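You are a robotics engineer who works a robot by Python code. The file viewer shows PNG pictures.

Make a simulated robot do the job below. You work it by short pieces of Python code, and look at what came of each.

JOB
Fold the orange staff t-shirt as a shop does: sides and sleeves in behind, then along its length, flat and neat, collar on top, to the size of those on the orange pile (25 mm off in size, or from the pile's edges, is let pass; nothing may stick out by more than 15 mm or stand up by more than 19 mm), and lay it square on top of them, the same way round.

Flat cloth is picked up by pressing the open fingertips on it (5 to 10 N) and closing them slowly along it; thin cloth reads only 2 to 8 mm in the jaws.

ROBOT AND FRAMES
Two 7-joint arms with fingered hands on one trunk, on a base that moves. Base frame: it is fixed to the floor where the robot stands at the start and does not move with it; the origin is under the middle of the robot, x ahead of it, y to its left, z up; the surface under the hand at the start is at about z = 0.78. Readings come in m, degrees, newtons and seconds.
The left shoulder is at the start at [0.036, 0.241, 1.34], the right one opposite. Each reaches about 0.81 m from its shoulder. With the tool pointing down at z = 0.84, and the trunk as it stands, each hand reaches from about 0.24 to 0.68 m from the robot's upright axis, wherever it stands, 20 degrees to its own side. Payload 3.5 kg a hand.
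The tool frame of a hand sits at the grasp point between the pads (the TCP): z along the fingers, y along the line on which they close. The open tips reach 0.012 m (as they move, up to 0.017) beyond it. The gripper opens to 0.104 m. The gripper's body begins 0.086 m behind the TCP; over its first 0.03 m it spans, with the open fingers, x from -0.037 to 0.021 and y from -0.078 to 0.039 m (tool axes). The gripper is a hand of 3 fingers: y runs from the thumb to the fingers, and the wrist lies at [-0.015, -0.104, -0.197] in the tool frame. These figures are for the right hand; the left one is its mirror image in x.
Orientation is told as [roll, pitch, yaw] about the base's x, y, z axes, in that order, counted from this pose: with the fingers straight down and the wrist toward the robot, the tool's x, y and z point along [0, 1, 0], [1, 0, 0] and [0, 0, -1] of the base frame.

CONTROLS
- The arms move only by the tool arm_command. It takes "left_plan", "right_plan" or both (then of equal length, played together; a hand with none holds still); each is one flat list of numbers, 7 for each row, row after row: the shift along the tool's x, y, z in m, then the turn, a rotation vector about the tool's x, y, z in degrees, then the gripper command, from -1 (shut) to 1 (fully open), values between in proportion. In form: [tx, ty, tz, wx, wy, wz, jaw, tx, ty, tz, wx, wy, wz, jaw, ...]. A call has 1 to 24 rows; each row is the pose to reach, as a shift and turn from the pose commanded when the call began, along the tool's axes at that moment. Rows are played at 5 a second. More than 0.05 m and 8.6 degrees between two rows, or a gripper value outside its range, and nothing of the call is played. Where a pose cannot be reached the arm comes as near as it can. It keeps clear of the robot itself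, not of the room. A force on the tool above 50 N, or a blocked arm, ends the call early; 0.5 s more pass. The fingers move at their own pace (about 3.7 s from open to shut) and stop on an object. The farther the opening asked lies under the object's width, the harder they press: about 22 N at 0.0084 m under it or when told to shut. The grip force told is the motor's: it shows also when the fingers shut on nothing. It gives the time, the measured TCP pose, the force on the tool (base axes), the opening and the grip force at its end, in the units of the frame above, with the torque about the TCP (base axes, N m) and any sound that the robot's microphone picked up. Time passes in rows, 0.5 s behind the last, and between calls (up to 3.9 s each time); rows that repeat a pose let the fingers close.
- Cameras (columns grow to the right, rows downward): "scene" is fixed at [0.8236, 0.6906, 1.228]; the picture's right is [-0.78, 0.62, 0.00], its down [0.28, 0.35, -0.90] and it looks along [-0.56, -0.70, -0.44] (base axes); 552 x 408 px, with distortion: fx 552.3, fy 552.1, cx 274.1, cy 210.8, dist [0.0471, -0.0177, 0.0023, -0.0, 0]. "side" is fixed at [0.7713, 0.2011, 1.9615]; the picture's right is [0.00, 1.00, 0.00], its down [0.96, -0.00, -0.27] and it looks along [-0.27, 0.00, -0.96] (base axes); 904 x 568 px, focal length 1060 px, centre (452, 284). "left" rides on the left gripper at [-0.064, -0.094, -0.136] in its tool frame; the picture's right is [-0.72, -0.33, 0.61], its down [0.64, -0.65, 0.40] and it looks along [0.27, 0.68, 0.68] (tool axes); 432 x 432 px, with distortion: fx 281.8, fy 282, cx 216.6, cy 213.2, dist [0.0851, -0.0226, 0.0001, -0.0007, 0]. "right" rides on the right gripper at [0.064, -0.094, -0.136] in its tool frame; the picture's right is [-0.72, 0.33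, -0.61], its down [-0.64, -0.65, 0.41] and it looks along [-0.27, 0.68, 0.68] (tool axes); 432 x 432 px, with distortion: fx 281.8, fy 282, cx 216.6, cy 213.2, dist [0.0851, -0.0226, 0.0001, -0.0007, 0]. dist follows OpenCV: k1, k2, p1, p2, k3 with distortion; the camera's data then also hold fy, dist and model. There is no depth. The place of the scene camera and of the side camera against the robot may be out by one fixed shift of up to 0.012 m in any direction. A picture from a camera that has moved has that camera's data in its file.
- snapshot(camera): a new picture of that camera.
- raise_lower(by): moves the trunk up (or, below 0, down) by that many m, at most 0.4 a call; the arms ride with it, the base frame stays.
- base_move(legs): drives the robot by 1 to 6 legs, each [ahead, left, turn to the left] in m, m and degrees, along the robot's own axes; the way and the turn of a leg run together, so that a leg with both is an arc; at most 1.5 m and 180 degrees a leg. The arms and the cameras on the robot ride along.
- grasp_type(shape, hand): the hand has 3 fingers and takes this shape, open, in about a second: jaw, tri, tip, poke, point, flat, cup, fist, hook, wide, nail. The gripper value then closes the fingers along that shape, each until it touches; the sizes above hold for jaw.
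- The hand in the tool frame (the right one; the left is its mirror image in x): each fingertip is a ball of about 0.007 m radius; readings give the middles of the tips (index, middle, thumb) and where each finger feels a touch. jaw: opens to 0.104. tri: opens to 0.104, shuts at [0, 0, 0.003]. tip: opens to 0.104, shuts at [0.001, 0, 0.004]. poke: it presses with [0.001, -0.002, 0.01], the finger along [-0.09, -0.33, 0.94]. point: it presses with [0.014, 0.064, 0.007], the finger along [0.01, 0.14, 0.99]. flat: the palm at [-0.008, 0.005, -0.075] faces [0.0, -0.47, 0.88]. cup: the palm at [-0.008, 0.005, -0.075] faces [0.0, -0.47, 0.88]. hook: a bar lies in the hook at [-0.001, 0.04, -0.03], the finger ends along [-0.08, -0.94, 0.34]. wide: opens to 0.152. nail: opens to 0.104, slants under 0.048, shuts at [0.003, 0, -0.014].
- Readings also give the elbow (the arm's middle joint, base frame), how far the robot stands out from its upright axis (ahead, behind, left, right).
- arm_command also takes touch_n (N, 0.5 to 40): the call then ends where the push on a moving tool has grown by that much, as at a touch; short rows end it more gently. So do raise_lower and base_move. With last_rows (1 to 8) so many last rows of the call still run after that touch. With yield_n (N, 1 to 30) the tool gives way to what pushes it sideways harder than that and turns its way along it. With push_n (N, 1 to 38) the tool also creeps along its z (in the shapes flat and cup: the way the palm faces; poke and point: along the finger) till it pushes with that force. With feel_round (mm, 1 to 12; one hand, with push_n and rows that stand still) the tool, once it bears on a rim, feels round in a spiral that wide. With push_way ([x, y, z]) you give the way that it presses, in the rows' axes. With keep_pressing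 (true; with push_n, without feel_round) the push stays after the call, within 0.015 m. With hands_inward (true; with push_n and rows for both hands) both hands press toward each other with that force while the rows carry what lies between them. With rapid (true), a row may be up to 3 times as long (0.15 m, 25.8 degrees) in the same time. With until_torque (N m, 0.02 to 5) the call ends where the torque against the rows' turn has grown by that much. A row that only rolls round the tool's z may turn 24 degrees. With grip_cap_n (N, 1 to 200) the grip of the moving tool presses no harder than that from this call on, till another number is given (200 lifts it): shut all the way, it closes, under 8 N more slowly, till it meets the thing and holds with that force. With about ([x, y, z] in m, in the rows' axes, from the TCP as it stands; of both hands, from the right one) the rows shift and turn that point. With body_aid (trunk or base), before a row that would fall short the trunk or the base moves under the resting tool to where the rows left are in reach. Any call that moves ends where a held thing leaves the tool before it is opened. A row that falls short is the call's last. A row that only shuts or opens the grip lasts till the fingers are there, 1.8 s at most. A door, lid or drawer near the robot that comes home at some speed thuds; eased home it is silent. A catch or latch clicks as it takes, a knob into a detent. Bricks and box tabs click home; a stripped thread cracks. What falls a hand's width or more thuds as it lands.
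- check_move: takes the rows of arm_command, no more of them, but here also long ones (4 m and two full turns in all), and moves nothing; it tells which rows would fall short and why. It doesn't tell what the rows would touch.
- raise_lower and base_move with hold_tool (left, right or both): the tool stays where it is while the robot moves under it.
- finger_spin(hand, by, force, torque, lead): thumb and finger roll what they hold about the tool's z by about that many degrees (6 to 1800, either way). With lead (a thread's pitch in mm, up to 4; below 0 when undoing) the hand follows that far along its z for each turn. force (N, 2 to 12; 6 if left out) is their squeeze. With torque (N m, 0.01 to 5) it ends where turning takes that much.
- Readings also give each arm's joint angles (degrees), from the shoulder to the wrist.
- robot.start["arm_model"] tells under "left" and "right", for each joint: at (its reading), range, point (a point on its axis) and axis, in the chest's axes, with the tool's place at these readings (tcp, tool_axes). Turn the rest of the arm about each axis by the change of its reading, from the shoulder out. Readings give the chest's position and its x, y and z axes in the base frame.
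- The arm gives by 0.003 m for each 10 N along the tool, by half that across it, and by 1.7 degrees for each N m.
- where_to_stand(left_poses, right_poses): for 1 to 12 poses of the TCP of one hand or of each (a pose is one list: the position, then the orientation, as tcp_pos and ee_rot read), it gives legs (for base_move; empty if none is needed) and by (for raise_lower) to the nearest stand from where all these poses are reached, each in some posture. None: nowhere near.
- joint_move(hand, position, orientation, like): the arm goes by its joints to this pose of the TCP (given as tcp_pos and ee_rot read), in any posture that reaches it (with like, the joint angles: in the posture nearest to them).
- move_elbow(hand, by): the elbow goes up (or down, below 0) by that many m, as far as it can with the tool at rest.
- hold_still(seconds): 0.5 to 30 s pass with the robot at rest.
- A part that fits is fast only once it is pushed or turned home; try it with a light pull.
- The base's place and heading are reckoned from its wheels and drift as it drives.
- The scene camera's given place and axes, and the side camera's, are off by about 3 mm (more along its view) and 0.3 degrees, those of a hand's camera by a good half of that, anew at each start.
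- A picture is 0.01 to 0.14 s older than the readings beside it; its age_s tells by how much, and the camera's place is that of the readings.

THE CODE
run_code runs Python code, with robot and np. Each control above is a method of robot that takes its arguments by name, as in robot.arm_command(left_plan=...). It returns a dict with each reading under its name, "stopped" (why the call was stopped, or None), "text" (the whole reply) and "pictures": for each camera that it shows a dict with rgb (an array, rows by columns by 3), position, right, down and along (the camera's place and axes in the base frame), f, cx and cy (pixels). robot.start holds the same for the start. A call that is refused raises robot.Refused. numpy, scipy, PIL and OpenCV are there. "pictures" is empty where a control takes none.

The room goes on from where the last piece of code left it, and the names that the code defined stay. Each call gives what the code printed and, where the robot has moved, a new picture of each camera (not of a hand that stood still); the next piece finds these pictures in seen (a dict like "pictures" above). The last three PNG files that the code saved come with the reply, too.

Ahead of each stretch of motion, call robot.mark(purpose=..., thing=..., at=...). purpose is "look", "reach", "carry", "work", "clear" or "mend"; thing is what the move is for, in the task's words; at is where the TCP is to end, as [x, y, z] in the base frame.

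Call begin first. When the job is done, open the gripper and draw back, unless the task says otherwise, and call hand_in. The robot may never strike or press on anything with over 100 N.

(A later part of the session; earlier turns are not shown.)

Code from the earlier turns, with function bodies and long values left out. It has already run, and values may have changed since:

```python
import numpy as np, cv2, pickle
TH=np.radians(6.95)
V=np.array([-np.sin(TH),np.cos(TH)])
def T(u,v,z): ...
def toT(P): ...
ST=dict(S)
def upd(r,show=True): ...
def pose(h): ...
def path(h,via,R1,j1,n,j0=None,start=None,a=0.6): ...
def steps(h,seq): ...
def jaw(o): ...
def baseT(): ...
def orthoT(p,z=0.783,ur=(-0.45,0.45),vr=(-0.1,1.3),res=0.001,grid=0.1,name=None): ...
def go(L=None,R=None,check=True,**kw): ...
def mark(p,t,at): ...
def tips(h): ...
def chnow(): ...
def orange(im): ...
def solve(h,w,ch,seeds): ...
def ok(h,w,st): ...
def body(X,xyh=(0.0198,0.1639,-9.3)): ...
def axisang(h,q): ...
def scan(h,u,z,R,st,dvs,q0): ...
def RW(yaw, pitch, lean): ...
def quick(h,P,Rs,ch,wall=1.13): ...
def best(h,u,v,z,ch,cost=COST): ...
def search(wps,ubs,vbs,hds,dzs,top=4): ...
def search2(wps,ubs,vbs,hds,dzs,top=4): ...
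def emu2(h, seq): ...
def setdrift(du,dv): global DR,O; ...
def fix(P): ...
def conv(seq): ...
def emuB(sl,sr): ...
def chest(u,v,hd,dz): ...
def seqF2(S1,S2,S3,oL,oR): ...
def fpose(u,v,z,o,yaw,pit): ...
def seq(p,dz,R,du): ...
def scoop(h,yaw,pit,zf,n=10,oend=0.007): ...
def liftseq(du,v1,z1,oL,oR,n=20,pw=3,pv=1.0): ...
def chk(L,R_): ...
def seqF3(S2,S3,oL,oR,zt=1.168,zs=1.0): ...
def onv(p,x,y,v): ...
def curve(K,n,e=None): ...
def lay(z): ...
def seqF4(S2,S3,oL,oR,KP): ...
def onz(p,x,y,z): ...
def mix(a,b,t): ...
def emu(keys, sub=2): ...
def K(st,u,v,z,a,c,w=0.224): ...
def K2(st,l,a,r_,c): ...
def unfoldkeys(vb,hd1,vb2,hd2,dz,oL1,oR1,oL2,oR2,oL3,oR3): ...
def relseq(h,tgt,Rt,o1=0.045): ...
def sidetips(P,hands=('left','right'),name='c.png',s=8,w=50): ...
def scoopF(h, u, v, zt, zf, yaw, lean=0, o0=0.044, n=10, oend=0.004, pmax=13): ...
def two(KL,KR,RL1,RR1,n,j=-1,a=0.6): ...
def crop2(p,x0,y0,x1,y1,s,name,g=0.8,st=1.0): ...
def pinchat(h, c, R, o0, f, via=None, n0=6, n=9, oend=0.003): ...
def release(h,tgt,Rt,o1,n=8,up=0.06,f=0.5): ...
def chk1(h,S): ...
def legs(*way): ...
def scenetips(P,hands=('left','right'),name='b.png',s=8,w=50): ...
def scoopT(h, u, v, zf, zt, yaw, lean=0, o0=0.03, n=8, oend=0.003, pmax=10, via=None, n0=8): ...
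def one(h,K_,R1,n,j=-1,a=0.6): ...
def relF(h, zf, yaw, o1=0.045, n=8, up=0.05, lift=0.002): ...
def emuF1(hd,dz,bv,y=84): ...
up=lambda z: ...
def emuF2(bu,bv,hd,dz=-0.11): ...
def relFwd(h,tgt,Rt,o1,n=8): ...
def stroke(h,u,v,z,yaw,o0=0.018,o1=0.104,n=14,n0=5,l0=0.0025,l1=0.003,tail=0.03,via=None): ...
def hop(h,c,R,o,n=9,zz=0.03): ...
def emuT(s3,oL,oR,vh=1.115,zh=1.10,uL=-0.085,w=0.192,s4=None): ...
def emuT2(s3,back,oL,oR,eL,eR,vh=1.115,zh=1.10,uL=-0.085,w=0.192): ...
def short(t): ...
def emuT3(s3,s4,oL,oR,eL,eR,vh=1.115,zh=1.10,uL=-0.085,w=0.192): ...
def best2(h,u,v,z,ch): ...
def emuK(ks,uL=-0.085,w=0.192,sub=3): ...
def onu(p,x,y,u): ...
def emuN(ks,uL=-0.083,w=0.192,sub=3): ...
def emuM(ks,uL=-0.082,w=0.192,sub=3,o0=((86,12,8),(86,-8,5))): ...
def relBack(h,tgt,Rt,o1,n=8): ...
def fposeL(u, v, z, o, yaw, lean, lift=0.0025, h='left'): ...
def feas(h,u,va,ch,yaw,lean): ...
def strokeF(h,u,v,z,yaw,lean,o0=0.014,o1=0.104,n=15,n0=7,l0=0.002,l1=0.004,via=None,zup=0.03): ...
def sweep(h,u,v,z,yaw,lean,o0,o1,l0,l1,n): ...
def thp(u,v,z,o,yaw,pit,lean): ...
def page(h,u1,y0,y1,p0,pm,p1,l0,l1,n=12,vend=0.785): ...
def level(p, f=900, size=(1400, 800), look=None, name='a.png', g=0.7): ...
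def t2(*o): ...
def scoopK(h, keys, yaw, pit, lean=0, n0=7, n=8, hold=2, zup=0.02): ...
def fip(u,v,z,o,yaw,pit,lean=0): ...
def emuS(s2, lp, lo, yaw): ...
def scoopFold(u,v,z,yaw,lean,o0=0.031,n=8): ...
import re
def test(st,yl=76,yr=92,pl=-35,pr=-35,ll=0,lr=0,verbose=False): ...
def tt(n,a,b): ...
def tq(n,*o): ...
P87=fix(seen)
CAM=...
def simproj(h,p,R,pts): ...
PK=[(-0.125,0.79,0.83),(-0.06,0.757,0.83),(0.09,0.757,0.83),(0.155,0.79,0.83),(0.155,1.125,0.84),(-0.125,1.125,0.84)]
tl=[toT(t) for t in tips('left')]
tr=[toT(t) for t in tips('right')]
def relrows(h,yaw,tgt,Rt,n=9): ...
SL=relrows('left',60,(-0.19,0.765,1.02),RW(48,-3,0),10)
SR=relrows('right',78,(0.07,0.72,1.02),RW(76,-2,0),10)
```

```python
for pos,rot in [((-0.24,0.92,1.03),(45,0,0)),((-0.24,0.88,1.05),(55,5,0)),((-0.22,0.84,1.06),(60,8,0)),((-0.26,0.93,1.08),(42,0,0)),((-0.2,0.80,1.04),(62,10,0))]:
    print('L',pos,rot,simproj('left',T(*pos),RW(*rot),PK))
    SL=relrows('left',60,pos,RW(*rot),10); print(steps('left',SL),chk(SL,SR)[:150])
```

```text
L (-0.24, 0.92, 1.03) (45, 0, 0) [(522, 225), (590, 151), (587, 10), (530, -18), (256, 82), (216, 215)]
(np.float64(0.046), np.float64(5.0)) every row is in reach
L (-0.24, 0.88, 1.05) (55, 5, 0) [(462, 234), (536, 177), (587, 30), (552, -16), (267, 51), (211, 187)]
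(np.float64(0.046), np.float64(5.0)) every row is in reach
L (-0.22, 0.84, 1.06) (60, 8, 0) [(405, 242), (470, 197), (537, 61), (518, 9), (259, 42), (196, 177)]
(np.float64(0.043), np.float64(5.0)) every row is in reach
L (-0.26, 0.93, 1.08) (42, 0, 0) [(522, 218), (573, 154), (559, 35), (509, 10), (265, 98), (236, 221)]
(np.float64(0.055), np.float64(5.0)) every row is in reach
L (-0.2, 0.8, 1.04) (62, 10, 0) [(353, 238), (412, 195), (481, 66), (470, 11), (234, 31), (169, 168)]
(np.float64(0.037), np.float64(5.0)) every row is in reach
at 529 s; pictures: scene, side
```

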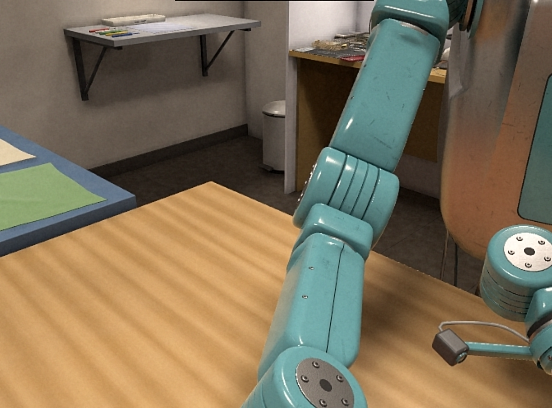

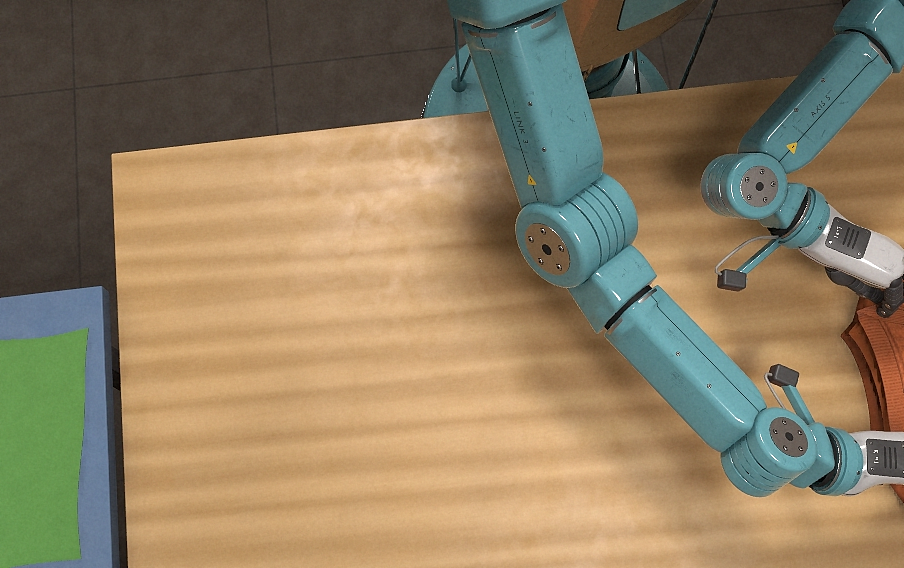

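```python
import itertools
res=[]
for u,v,z,yw,pt in itertools.product([-0.32,-0.28,-0.24,-0.2],[0.72,0.76,0.8,0.84,0.88],[0.96,1.0,1.04,1.08],[35,42,50,58,65],[-15,-8,0,8,15]):
    q=np.array(simproj('left',T(u,v,z),RW(yw,pt,0),PK))
    m=min(q.min(),432-q.max())
    x,y=q[5]; 
    # distance above the hand's outline
    edge=np.interp(x,[0,130,160,235,240,241],[185,150,170,225,250,500])
    m2=edge-y
    res.append((min(m,m2),u,v,z,yw,pt,q.tolist()))
res.sort(reverse=True)
for x in res[:10]: print(x)
```

```text
(np.float64(16.666666666666657), -0.2, 0.72, 1.08, 65, 15, [[293, 209], [337, 176], [394, 73], [393, 25], [210, 17], [149, 146]])
(np.float64(13.333333333333343), -0.2, 0.72, 1.08, 65, 8, [[308, 226], [354, 194], [413, 93], [411, 48], [232, 48], [170, 164]])
(np.float64(12.0), -0.2, 0.72, 1.04, 65, 8, [[299, 218], [348, 182], [412, 72], [410, 24], [222, 32], [157, 156]])
(np.float64(10.533333333333331), -0.32, 0.72, 1.04, 50, 0, [[320, 167], [357, 125], [384, 37], [370, 11], [215, 68], [173, 169]])
(np.float64(10.333333333333343), -0.32, 0.72, 1.08, 50, 0, [[330, 181], [364, 142], [389, 58], [375, 33], [225, 80], [185, 178]])
(np.int64(10), -0.32, 0.76, 1.08, 50, 0, [[358, 181], [397, 138], [422, 49], [405, 22], [237, 76], [196, 178]])
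(np.int64(9), -0.28, 0.72, 1.04, 58, 0, [[330, 187], [376, 146], [423, 45], [414, 11], [237, 55], [182, 163]])
(np.float64(6.666666666666657), -0.24, 0.72, 1.08, 58, 8, [[310, 204], [350, 167], [392, 70], [384, 31], [215, 53], [165, 167]])
(np.float64(6.133333333333326), -0.32, 0.72, 1.0, 50, -8, [[327, 171], [367, 127], [398, 41], [384, 19], [230, 85], [182, 180]])
(np.int64(6), -0.28, 0.72, 1.08, 58, 8, [[320, 180], [361, 141], [404, 43], [396, 6], [222, 36], [172, 151]])
at 529 s; pictures: none, as the robot has not moved
```

```python
ok=False
for pos,rot in [((-0.22,0.73,1.05),(62,7,0)),((-0.23,0.75,1.05),(58,7,0)),((-0.22,0.77,1.04),(56,5,0)),((-0.2,0.79,1.04),(56,5,0))]:
    SL=relrows('left',60,pos,RW(*rot),10); t=chk(SL,SR); print(pos,rot,simproj('left',T(*pos),RW(*rot),PK),steps('left',SL),t[:150])
    if t.startswith('every row'): ok=True; break
if ok:
    mark('clear','collar of the orange t-shirt',SR[-1][0])
    r=go(L=SL,R=SR)
    print(r['stopped'],toT(ST['left_elbow']))
```

```text
(-0.22, 0.73, 1.05) (62, 7, 0) [(313, 213), (360, 175), (417, 67), (412, 22), (224, 41), (165, 161)] (np.float64(0.04), np.float64(5.0)) every row is in reach
t 538.2 stopped None
  left T [-0.221  0.73   1.05 ] rot [-0.2, 6.9, 68.7] F [0.2, 0.9, -0.6] open 0.049 gf 0.1
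  right T [0.07 0.72 1.02] rot [0.0, -2.2, 83.0] F [-0.5, 0.3, -0.7] open 0.0487 gf 0.0
None [-0.375  0.927  1.234]
at 538 s; pictures: scene, right, left, side
```

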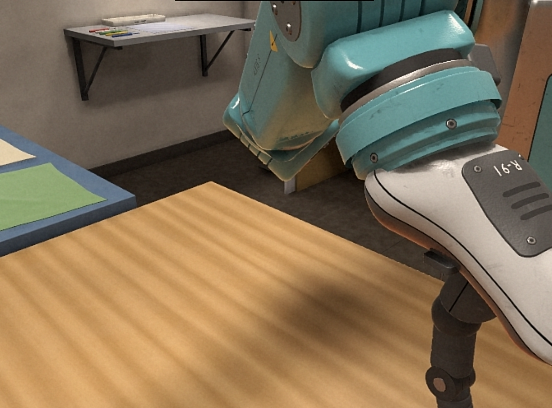

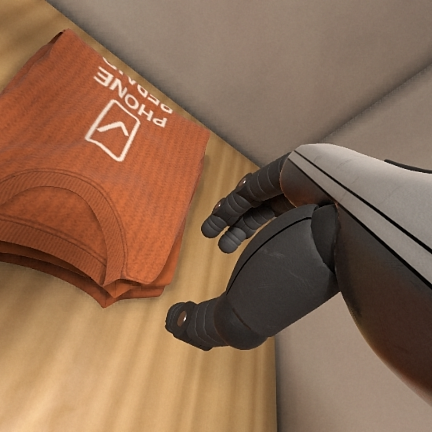

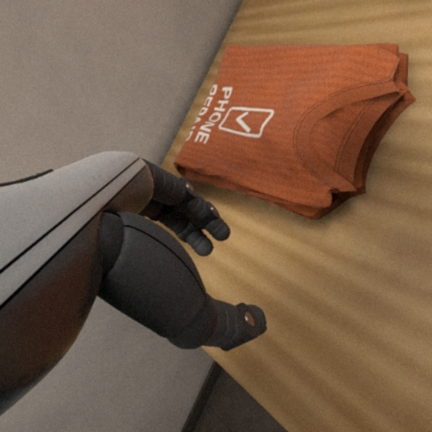

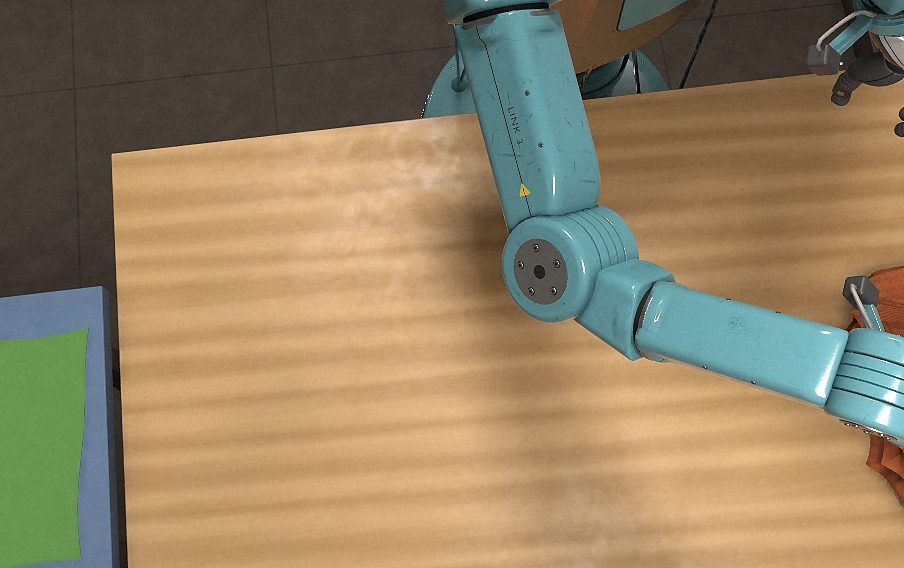

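```python
P88=fix(seen)
def avg(cam,n=6):
    ps=[robot.snapshot(camera=cam)['pictures'][cam] for _ in range(n)]
    p=dict(ps[-1]); p['rgb']=np.mean([np.array(q['rgb'],float) for q in ps],0).round().astype('uint8'); return p
LA=avg('left'); RA=avg('right')
crop2(LA,160,25,432,235,5,'cL.png')
crop2(RA,0,15,230,320,4,'cR.png')
orthoT(LA,0.838,ur=(-0.2,0.22),vr=(0.70,1.20),res=0.0004,grid=0.05,name='oL.png')
```

```text
at 538 s; pictures: cL.png, cR.png, oL.png
```

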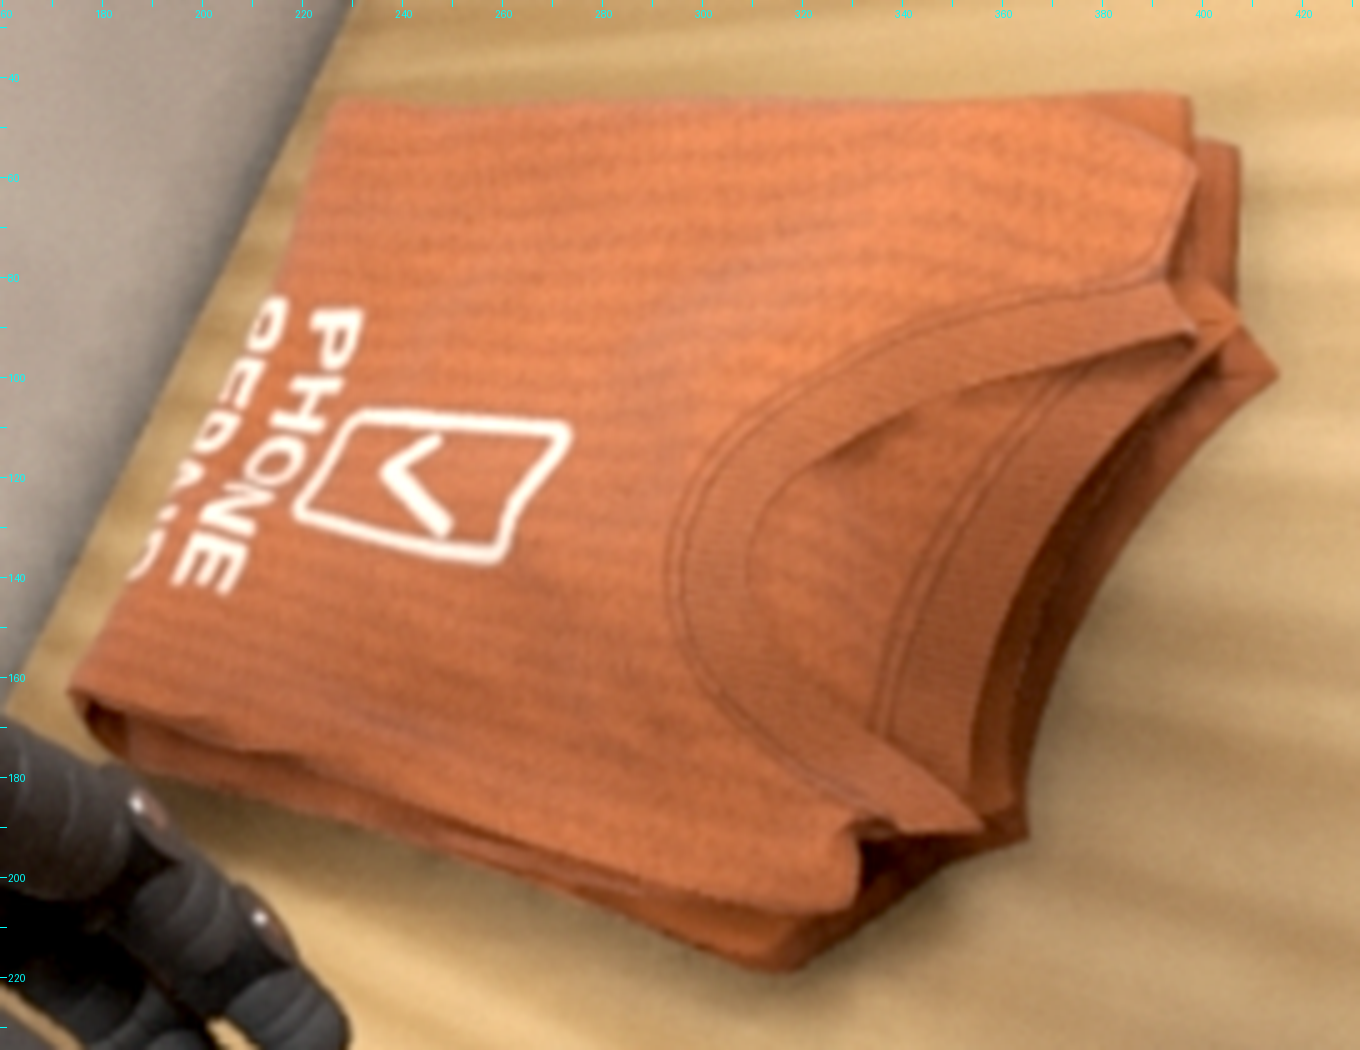

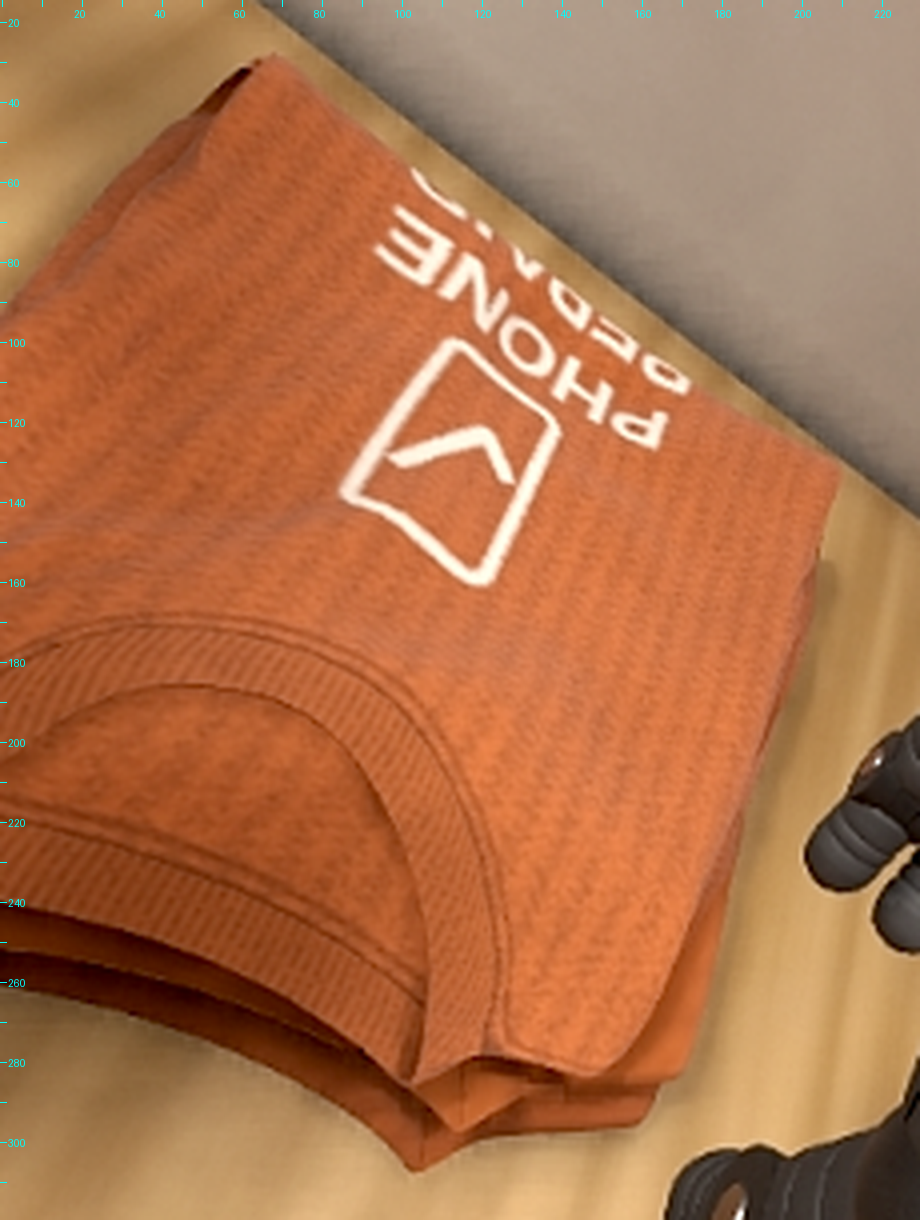

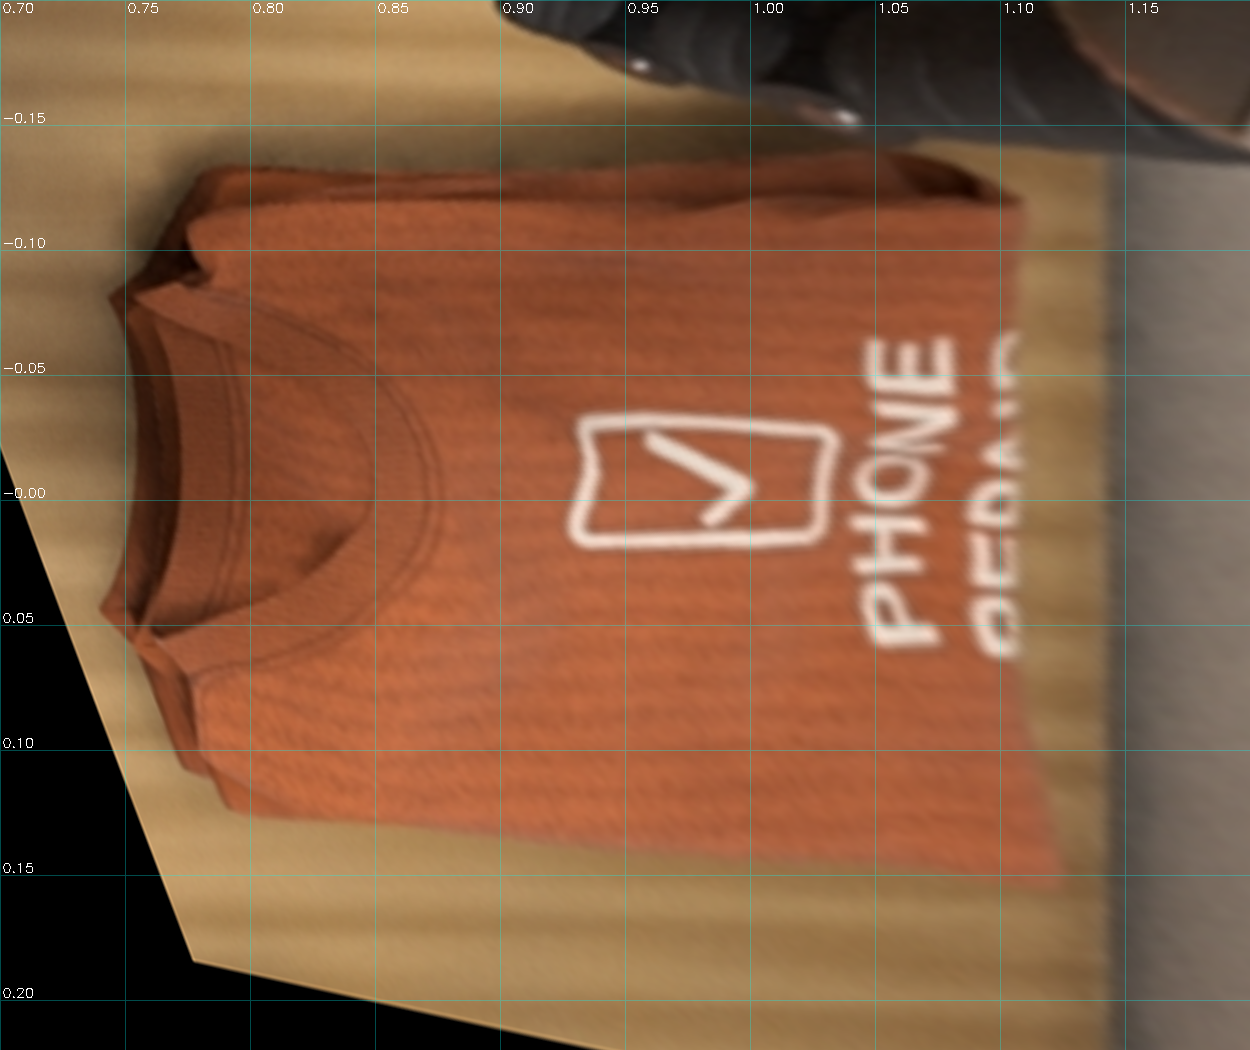

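```python
tq('near fold corner',(LA,173.5,162),(RA,67,28))
tq('far fold corner',(LA,227,44),(RA,209,131))
tq('far tip',(LA,398,92),(RA,104,285))
tq('far shoulder',(LA,398.5,59),(RA,148,283))
tq('far junction',(LA,392,79),(RA,122,278))
tq('R far',(LA,216,85),(RA,170,112))
tq('R near',(LA,186,140),(RA,103,57))
tq('P',(LA,231.5,87),(RA,164,126))
tq('E',(LA,205,143),(RA,93.5,76))
tq('print far',(LA,273,111),(RA,120,160))
tq('print near',(LA,259,137),(RA,85,138))
tq('pile far tip',(LA,407,89),(RA,114,297))
tq('pile far tip low',(LA,415,99.5),(RA,104,307))
tq('pile far shoulder',(LA,397,44),(RA,170,284))
tq('near waist bump',(LA,200,168),(RA,49,55))
SA=avg('side'); crop2(SA,820,250,904,520,5,'cS.png')
orthoT(RA,0.838,ur=(-0.2,0.22),vr=(0.70,1.20),res=0.0004,grid=0.05,name='oR.png')
```

```text
near fold corner (array([-0.123,  1.08 ,  0.858]), array([0.001, 0.001]))
far fold corner (array([0.13 , 1.089, 0.862]), array([0.001, 0.001]))
far tip (array([0.063, 0.765, 0.824]), array([0.002, 0.002]))
far shoulder (array([0.114, 0.786, 0.822]), array([0.001, 0.001]))
far junction (array([0.078, 0.778, 0.829]), array([0.002, 0.002]))
R far (array([0.054, 1.085, 0.845]), array([0.001, 0.001]))
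R near (array([-0.071,  1.088,  0.85 ]), array([0., 0.]))
P (array([0.054, 1.046, 0.842]), array([0., 0.]))
E (array([-0.066,  1.038,  0.846]), array([0., 0.]))
print far (array([0.017, 0.932, 0.835]), array([0., 0.]))
print near (array([-0.033,  0.932,  0.837]), array([0.001, 0.001]))
pile far tip (array([0.086, 0.765, 0.798]), array([0.002, 0.002]))
pile far tip low (array([0.085, 0.756, 0.778]), array([0.001, 0.001]))
pile far shoulder (array([0.153, 0.805, 0.805]), array([0.001, 0.001]))
near waist bump (array([-0.117,  1.013,  0.852]), array([0., 0.]))
at 538 s; pictures: cS.png, oR.png
```

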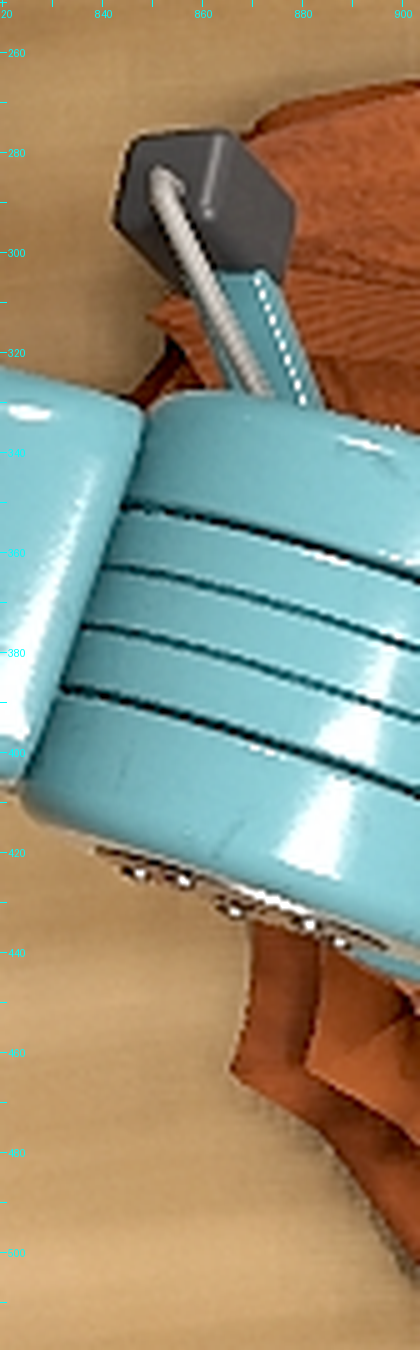

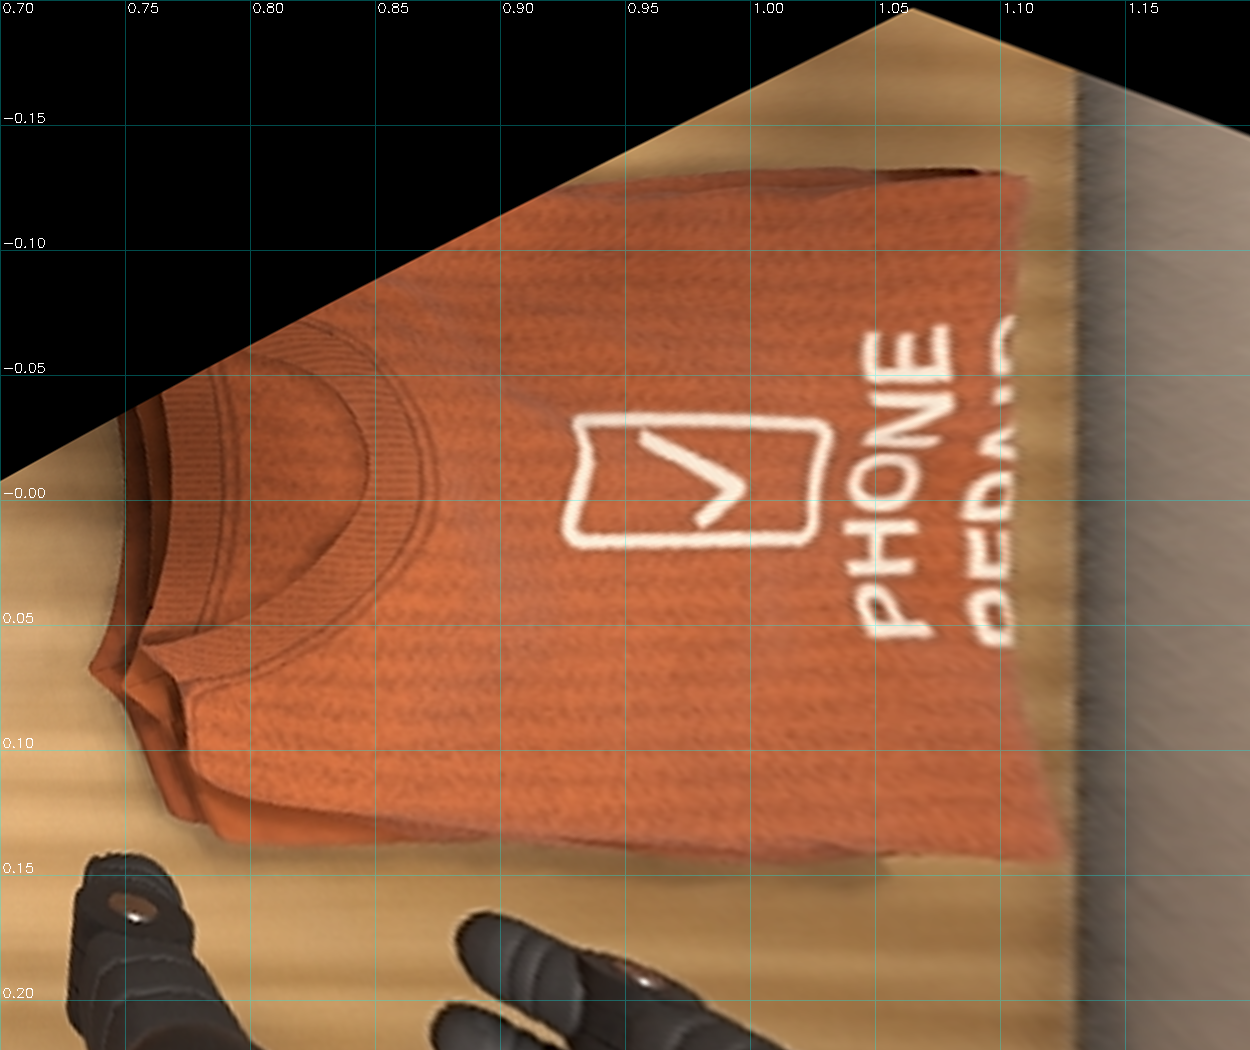

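```python
import cv2
from scipy import ndimage as ndi
def projT(p,U,Vv,Z):
    o=T(0,0,0); eu=T(1,0,0)-o; ev=T(0,1,0)-o
    X=o[0]+U*eu[0]+Vv*ev[0]; Y=o[1]+U*eu[1]+Vv*ev[1]
    d=np.stack([X,Y,Z+0*X],-1)-np.array(p['position'])
    a=d@np.array(p['along']); x=d@np.array(p['right'])/a; y=d@np.array(p['down'])/a
    k=p.get('dist',[0,0,0,0,0]); r2=x*x+y*y; s=1+k[0]*r2+k[1]*r2*r2
    xd=x*s+2*k[2]*x*y+k[3]*(r2+2*x*x); yd=y*s+k[2]*(r2+2*y*y)+2*k[3]*x*y
    return (p['cx']+p['f']*xd).astype('float32'),(p['cy']+p.get('fy',p['f'])*yd).astype('float32')
def hmap(A,B,ur=(-0.14,0.16),vr=(0.75,1.13),zs=np.arange(0.815,0.872,0.001),res=0.001,sig=9):
    U,Vv=np.meshgrid(np.arange(*ur,res),np.arange(*vr,res),indexing='ij')
    def pre(p):
        g=np.log(np.array(p['rgb'],float).sum(2)+5).astype('float32'); return ndi.gaussian_filter(g,0.7)-ndi.gaussian_filter(g,3.0)
    ga,gb=pre(A),pre(B); C=[]
    for z in zs:
        a=cv2.remap(ga,*projT(A,U,Vv,z),cv2.INTER_LINEAR); b=cv2.remap(gb,*projT(B,U,Vv,z),cv2.INTER_LINEAR)
        a=np.clip(a,-0.03,0.03); b=np.clip(b,-0.03,0.03)
        f=lambda x: ndi.gaussian_filter(x,sig)
        C.append((f(a*b)-f(a)*f(b))/np.sqrt((f(a*a)-f(a)**2)*(f(b*b)-f(b)**2)+1e-12))
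    C=np.array(C); return U,Vv,zs[C.argmax(0)],C.max(0)
LA=avg('left',16); RA=avg('right',16)
U,Vv,H,Q=hmap(LA,RA)
print('      '+' '.join('%5.2f'%v for v in Vv[0,10::20]))
for i in range(10,U.shape[0],20):
    print('%5.2f '%U[i,0]+' '.join(('%5.0f'%(H[i,j]*1000) if Q[i,j]>0.4 else '    .') for j in range(10,U.shape[1],20)))
```

```text
0.76  0.78  0.80  0.82  0.84  0.86  0.88  0.90  0.92  0.94  0.96  0.98  1.00  1.02  1.04  1.06  1.08  1.10  1.12
-0.13     .     .     .     .     .     .     .     .     .   850   851   849   847   846   815     .     .     .   831
-0.11     .     .     .     .     .     .     .     .   845   849   851   850   850   852   854   856     .     .   830
-0.09     .     .     .     .     .   860   839   816   839   860   861   864   845   845   848   850   853   843   830
-0.07     .     .     .     .   846   845   860   838   839   840   841   841   841   842   843   845   848   829     .
-0.05     .     .     .   843   846   846   844   820   839   838   840   840   841   841   842   846   845   832   823
-0.03     .     .     .   844   844   841   847   846   842   838   838   839   842   841   844   847   847     .   815
-0.01     .     .     .     .   821     .   866   844   843   821   839   837   836   837   824   837   844   817   815
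 0.01     .     .     .     .     .   872   848   842   838   838   838   837   839   836   834   835   835   826   815
 0.03   841     .     .   845   848   871   849   844   838   838   838   839   839   839   836   836   836   827   815
 0.05   828   828   830   841   871   848   867   866   865   837   837   839   840   840   838   842   841   839   815
 0.07     .     .   830   868   872   870   845   843   841   841   840   840   841   841   845   849   849   846     .
 0.09     .     .   830   868   845   847   845   843   843   844   843   842   842   844   846   849   850   822     .
 0.11     .   821   829   837   815   816   817   815   846   848   849   849   849   848   850   851   817   821   821
 0.13     .     .   835   834   834     .   815     .   815   816   819   850   850   851   871   868   817   822   825
 0.15     .     .   837   836   833   827   829   840   843   843   841   843   845   844   864   865   815   817   819
at 538 s; pictures: none, as the robot has not moved
```

```python
st0=(-0.572,0.545,31.8,-0.17)
k0=K2(st0,(-0.221,0.73,1.05),(62,7,0),(0.07,0.72,1.02),(76,-2,0))
def test2(st,yl,yr,pl,pr):
    d=np.radians(st[2]-st0[2]); c,s=np.cos(d),np.sin(d)
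    def ride(p):
        q=np.array(p[:2])-np.array(st0[:2]); return (st[0]+c*q[0]-s*q[1],st[1]+s*q[0]+c*q[1],p[2])
    dd=st[2]-st0[2]
    k2=K2(st,ride(k0[1]),(62+dd,7,0),ride(k0[3]),(76+dd,-2,0))
    k3=K2(st,(-0.11,1.085,0.90),(yl,pl,0),(0.12,1.09,0.90),(yr,pr,0))
    k4=K2(st,(-0.11,1.09,0.835),(yl,pl,0),(0.13,1.10,0.835),(yr,pr,0))
    k5=K2(st,(-0.05,1.095,0.835),(yl,pl,0),(0.07,1.10,0.835),(yr,pr,0))
    t=emu([k0,k2,k3,k4,k5],sub=4)
    print(st,yl,yr,pl,pr,np.round(k2[1],3),np.round(k2[3],3),'::',re.sub(r'; (another|no clear|with body)[^|]*','',t))
for st in [(-0.577,0.70,48,-0.17),(-0.577,0.71,50,-0.17)]:
    for a in [(35,50,0,-10),(35,55,0,-20),(45,60,-10,-15)]:
        test2(st,*a)
```

```text
Traceback (most recent call last):
  File "code285", line 17, in <module>
    test2(st,*a)
    ~~~~~^^^^^^^
  File "code285", line 13, in test2
    t=emu([k0,k2,k3,k4,k5],sub=4)
  File "code98", line 9, in emu
    sl.append((st,T(*mix(a[1],b_[1],t)),RW(*mix(a[2],b_[2],t))));sr.append((st,T(*mix(a[3],b_[3],t)),RW(*mix(a[4],b_[4],t))))
                  ~^^^^^^^^^^^^^^^^^^^^
  File "code3", line 5, in T
    q=O+u*U+v*V; return np.array([q[0],q[1],z])
      ~^~~~
ValueError: operands could not be broadcast together with shapes (2,) (301,380)
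at 538 s; pictures: none, as the robot has not moved
```

```python
UG=U; U=np.array([V[1],-V[0]])
print(U,V,np.degrees(TH),toT(ST['left_tcp_pos']),toT(ST['right_tcp_pos']))
import types
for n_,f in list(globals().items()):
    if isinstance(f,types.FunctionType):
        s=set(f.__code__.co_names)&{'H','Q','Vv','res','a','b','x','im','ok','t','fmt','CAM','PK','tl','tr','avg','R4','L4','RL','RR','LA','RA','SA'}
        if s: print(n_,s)
for st in [(-0.577,0.70,48,-0.17),(-0.577,0.71,50,-0.17)]:
    for a_ in [(35,50,0,-10),(35,55,0,-20),(45,60,-10,-15)]:
        test2(st,*a_)
```

```text
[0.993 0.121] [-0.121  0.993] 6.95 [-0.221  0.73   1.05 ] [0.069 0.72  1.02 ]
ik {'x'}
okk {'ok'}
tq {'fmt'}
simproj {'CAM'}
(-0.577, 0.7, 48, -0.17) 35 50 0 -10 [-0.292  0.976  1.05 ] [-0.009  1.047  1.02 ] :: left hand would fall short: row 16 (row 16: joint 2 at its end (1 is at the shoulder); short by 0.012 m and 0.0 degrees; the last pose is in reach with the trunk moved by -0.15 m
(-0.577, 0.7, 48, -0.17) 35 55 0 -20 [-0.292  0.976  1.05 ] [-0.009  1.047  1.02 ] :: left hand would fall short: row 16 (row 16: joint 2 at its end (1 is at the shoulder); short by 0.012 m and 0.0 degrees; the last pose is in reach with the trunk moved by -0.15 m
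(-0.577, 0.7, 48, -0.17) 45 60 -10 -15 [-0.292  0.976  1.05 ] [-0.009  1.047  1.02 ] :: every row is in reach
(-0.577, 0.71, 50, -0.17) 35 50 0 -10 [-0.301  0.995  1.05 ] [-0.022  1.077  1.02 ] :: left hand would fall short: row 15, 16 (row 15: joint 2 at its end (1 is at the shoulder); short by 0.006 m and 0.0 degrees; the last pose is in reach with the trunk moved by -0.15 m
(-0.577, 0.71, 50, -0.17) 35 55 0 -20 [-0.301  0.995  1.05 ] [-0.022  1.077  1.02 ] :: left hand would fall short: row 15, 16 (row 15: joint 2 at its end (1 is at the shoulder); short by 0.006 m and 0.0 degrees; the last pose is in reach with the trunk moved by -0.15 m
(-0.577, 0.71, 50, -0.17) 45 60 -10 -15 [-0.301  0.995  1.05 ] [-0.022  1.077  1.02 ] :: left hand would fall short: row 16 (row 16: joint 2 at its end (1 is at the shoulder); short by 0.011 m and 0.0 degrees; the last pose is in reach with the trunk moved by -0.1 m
at 538 s; pictures: scene, side
```

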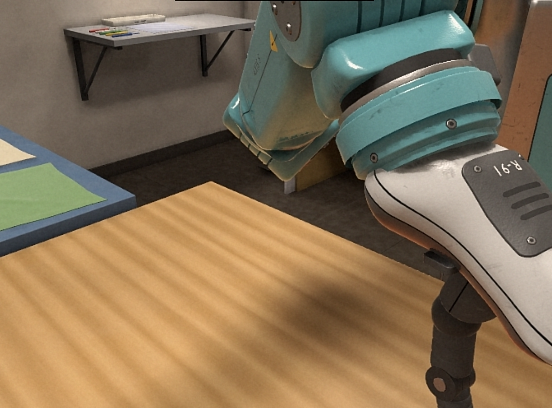

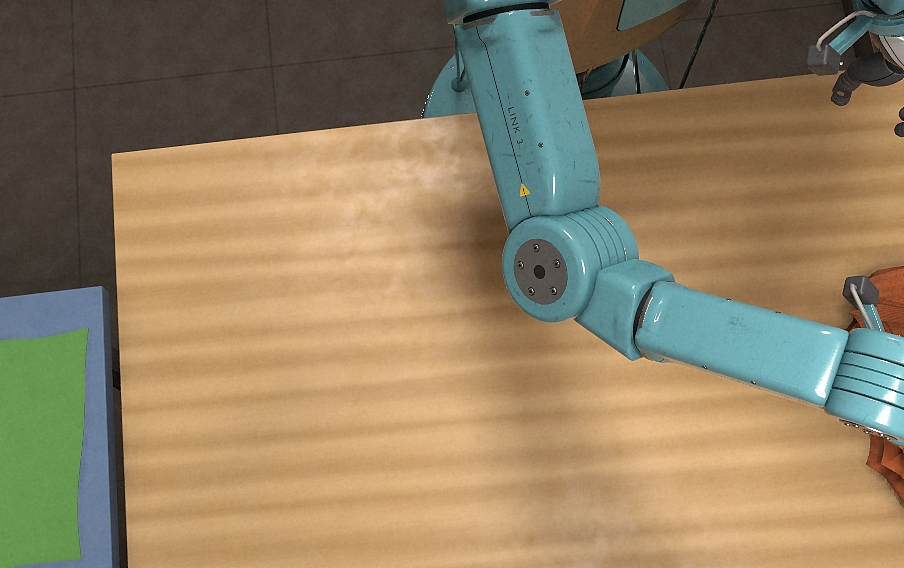

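```python
mark('reach','fold corners of the orange t-shirt',T(-0.005,1.035,1.02))
r=robot.base_move(legs=legs((-0.579,0.695,47.5)))
upd(r)
print(r['stopped'],baseT(),toT(ST['left_elbow']))
LB=avg('left',10); RB=avg('right',10)
orthoT(LB,0.84,ur=(-0.2,0.22),vr=(0.85,1.25),res=0.0004,grid=0.05,name='oL.png')
orthoT(RB,0.84,ur=(-0.2,0.22),vr=(0.85,1.25),res=0.0004,grid=0.05,name='oR.png')
```

```text
t 540.0 stopped None
  left T [-0.288  0.971  1.05 ] rot [-0.1, 6.9, 84.2] F [-0.2, 0.4, 0.2] open 0.049 gf 0.2
  right T [-0.006  1.038  1.02 ] rot [0.0, -1.9, 98.4] F [-0.3, -0.3, 0.0] open 0.049 gf 0.1
None (array([-0.583,  0.7  ]), np.float64(47.6)) [-0.489  1.119  1.234]
at 540 s; pictures: scene, right, left, side, oL.png, oR.png
```

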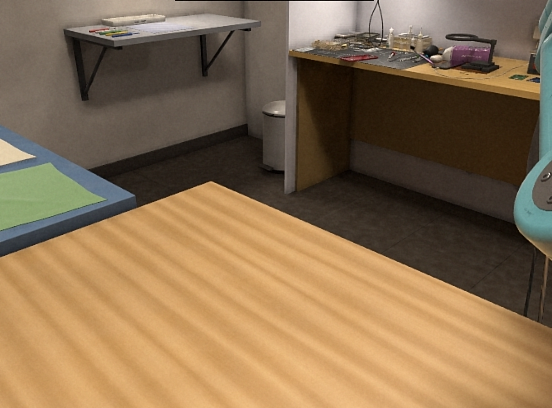

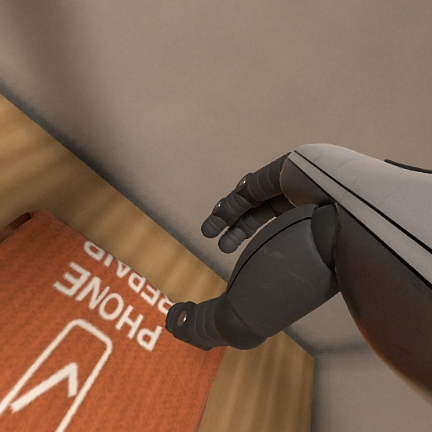

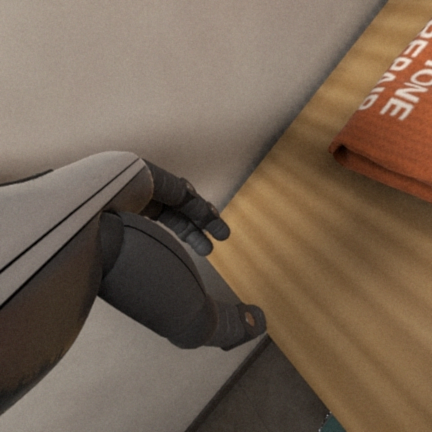

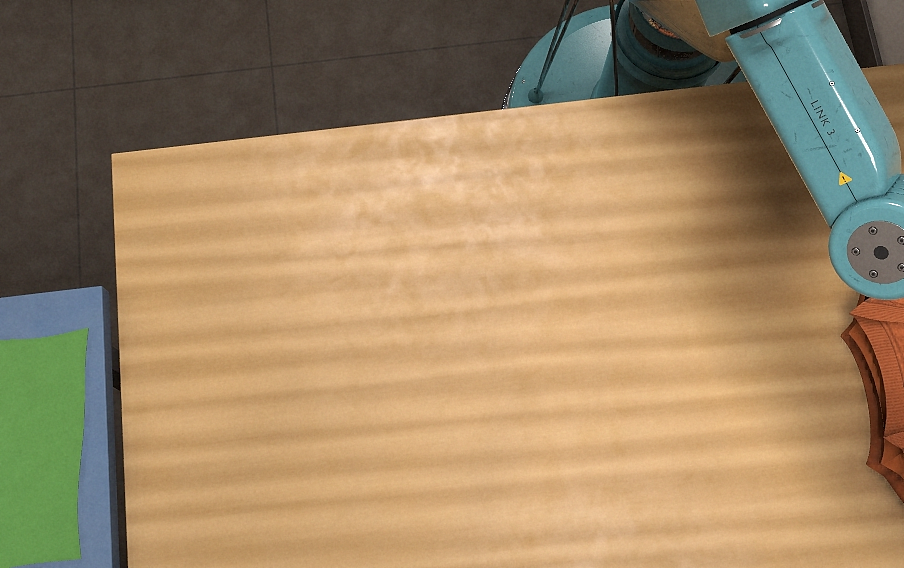

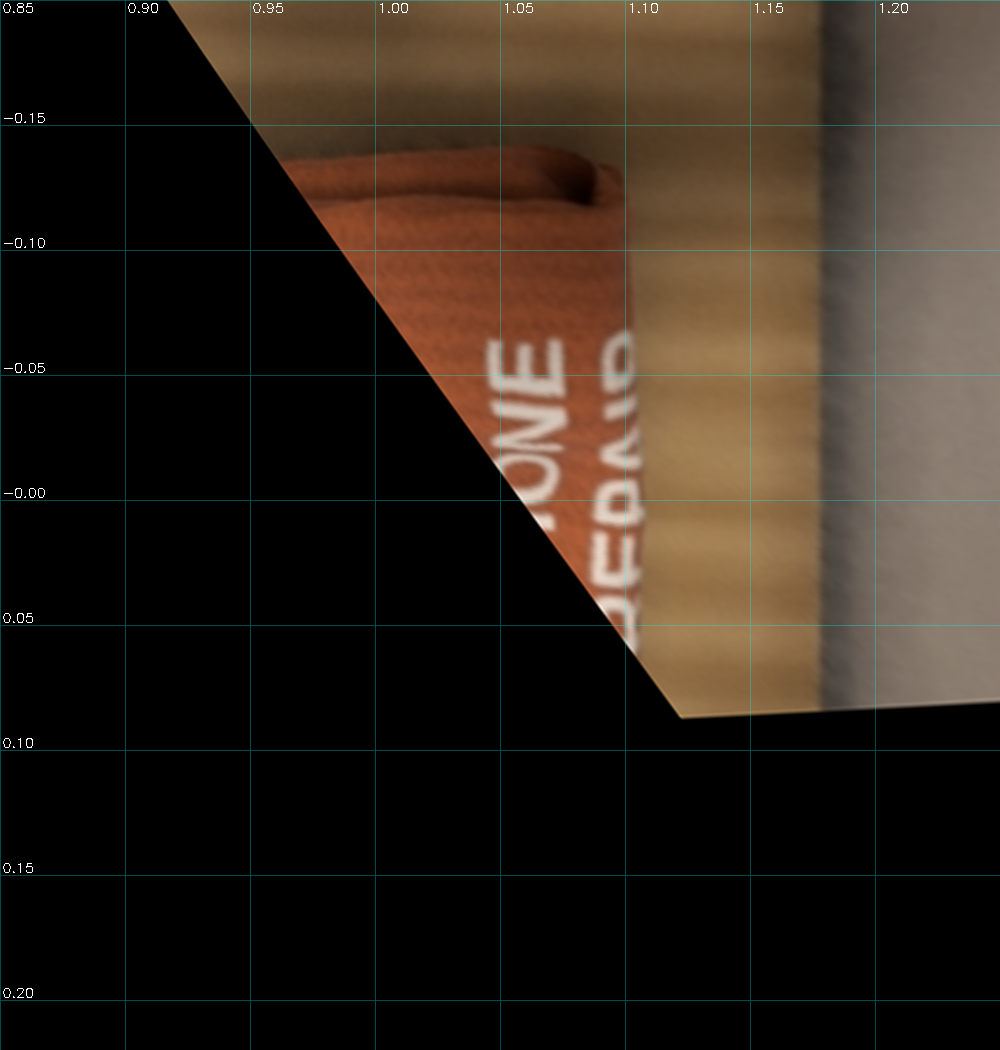

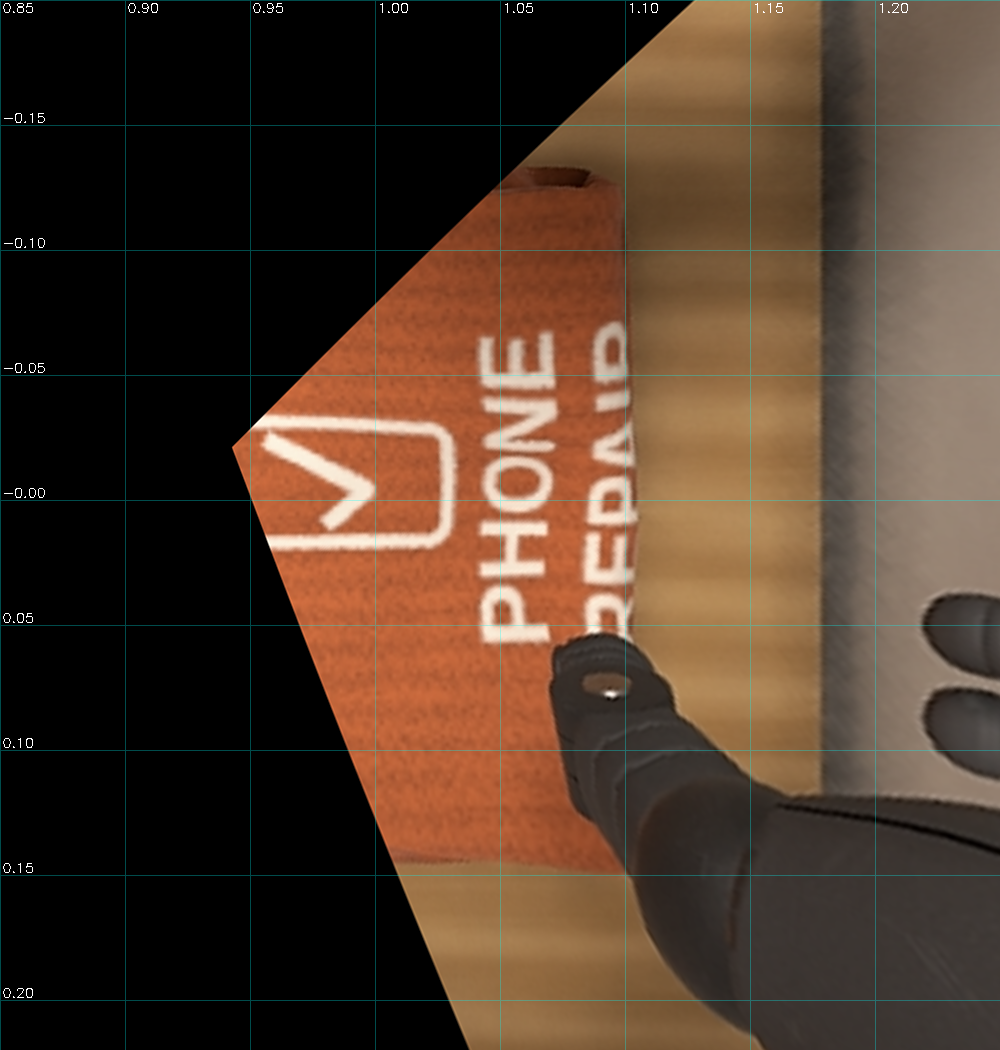

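```python
P89=fix(seen)
crop2(LB,315,90,432,215,9,'cL.png')
crop2(RB,0,190,110,300,9,'cR.png')
print(toT(LB['position']),toT(RB['position']))
```

```text
[-0.243  0.882  1.196] [-0.068  0.937  1.152]
at 540 s; pictures: cL.png, cR.png
```

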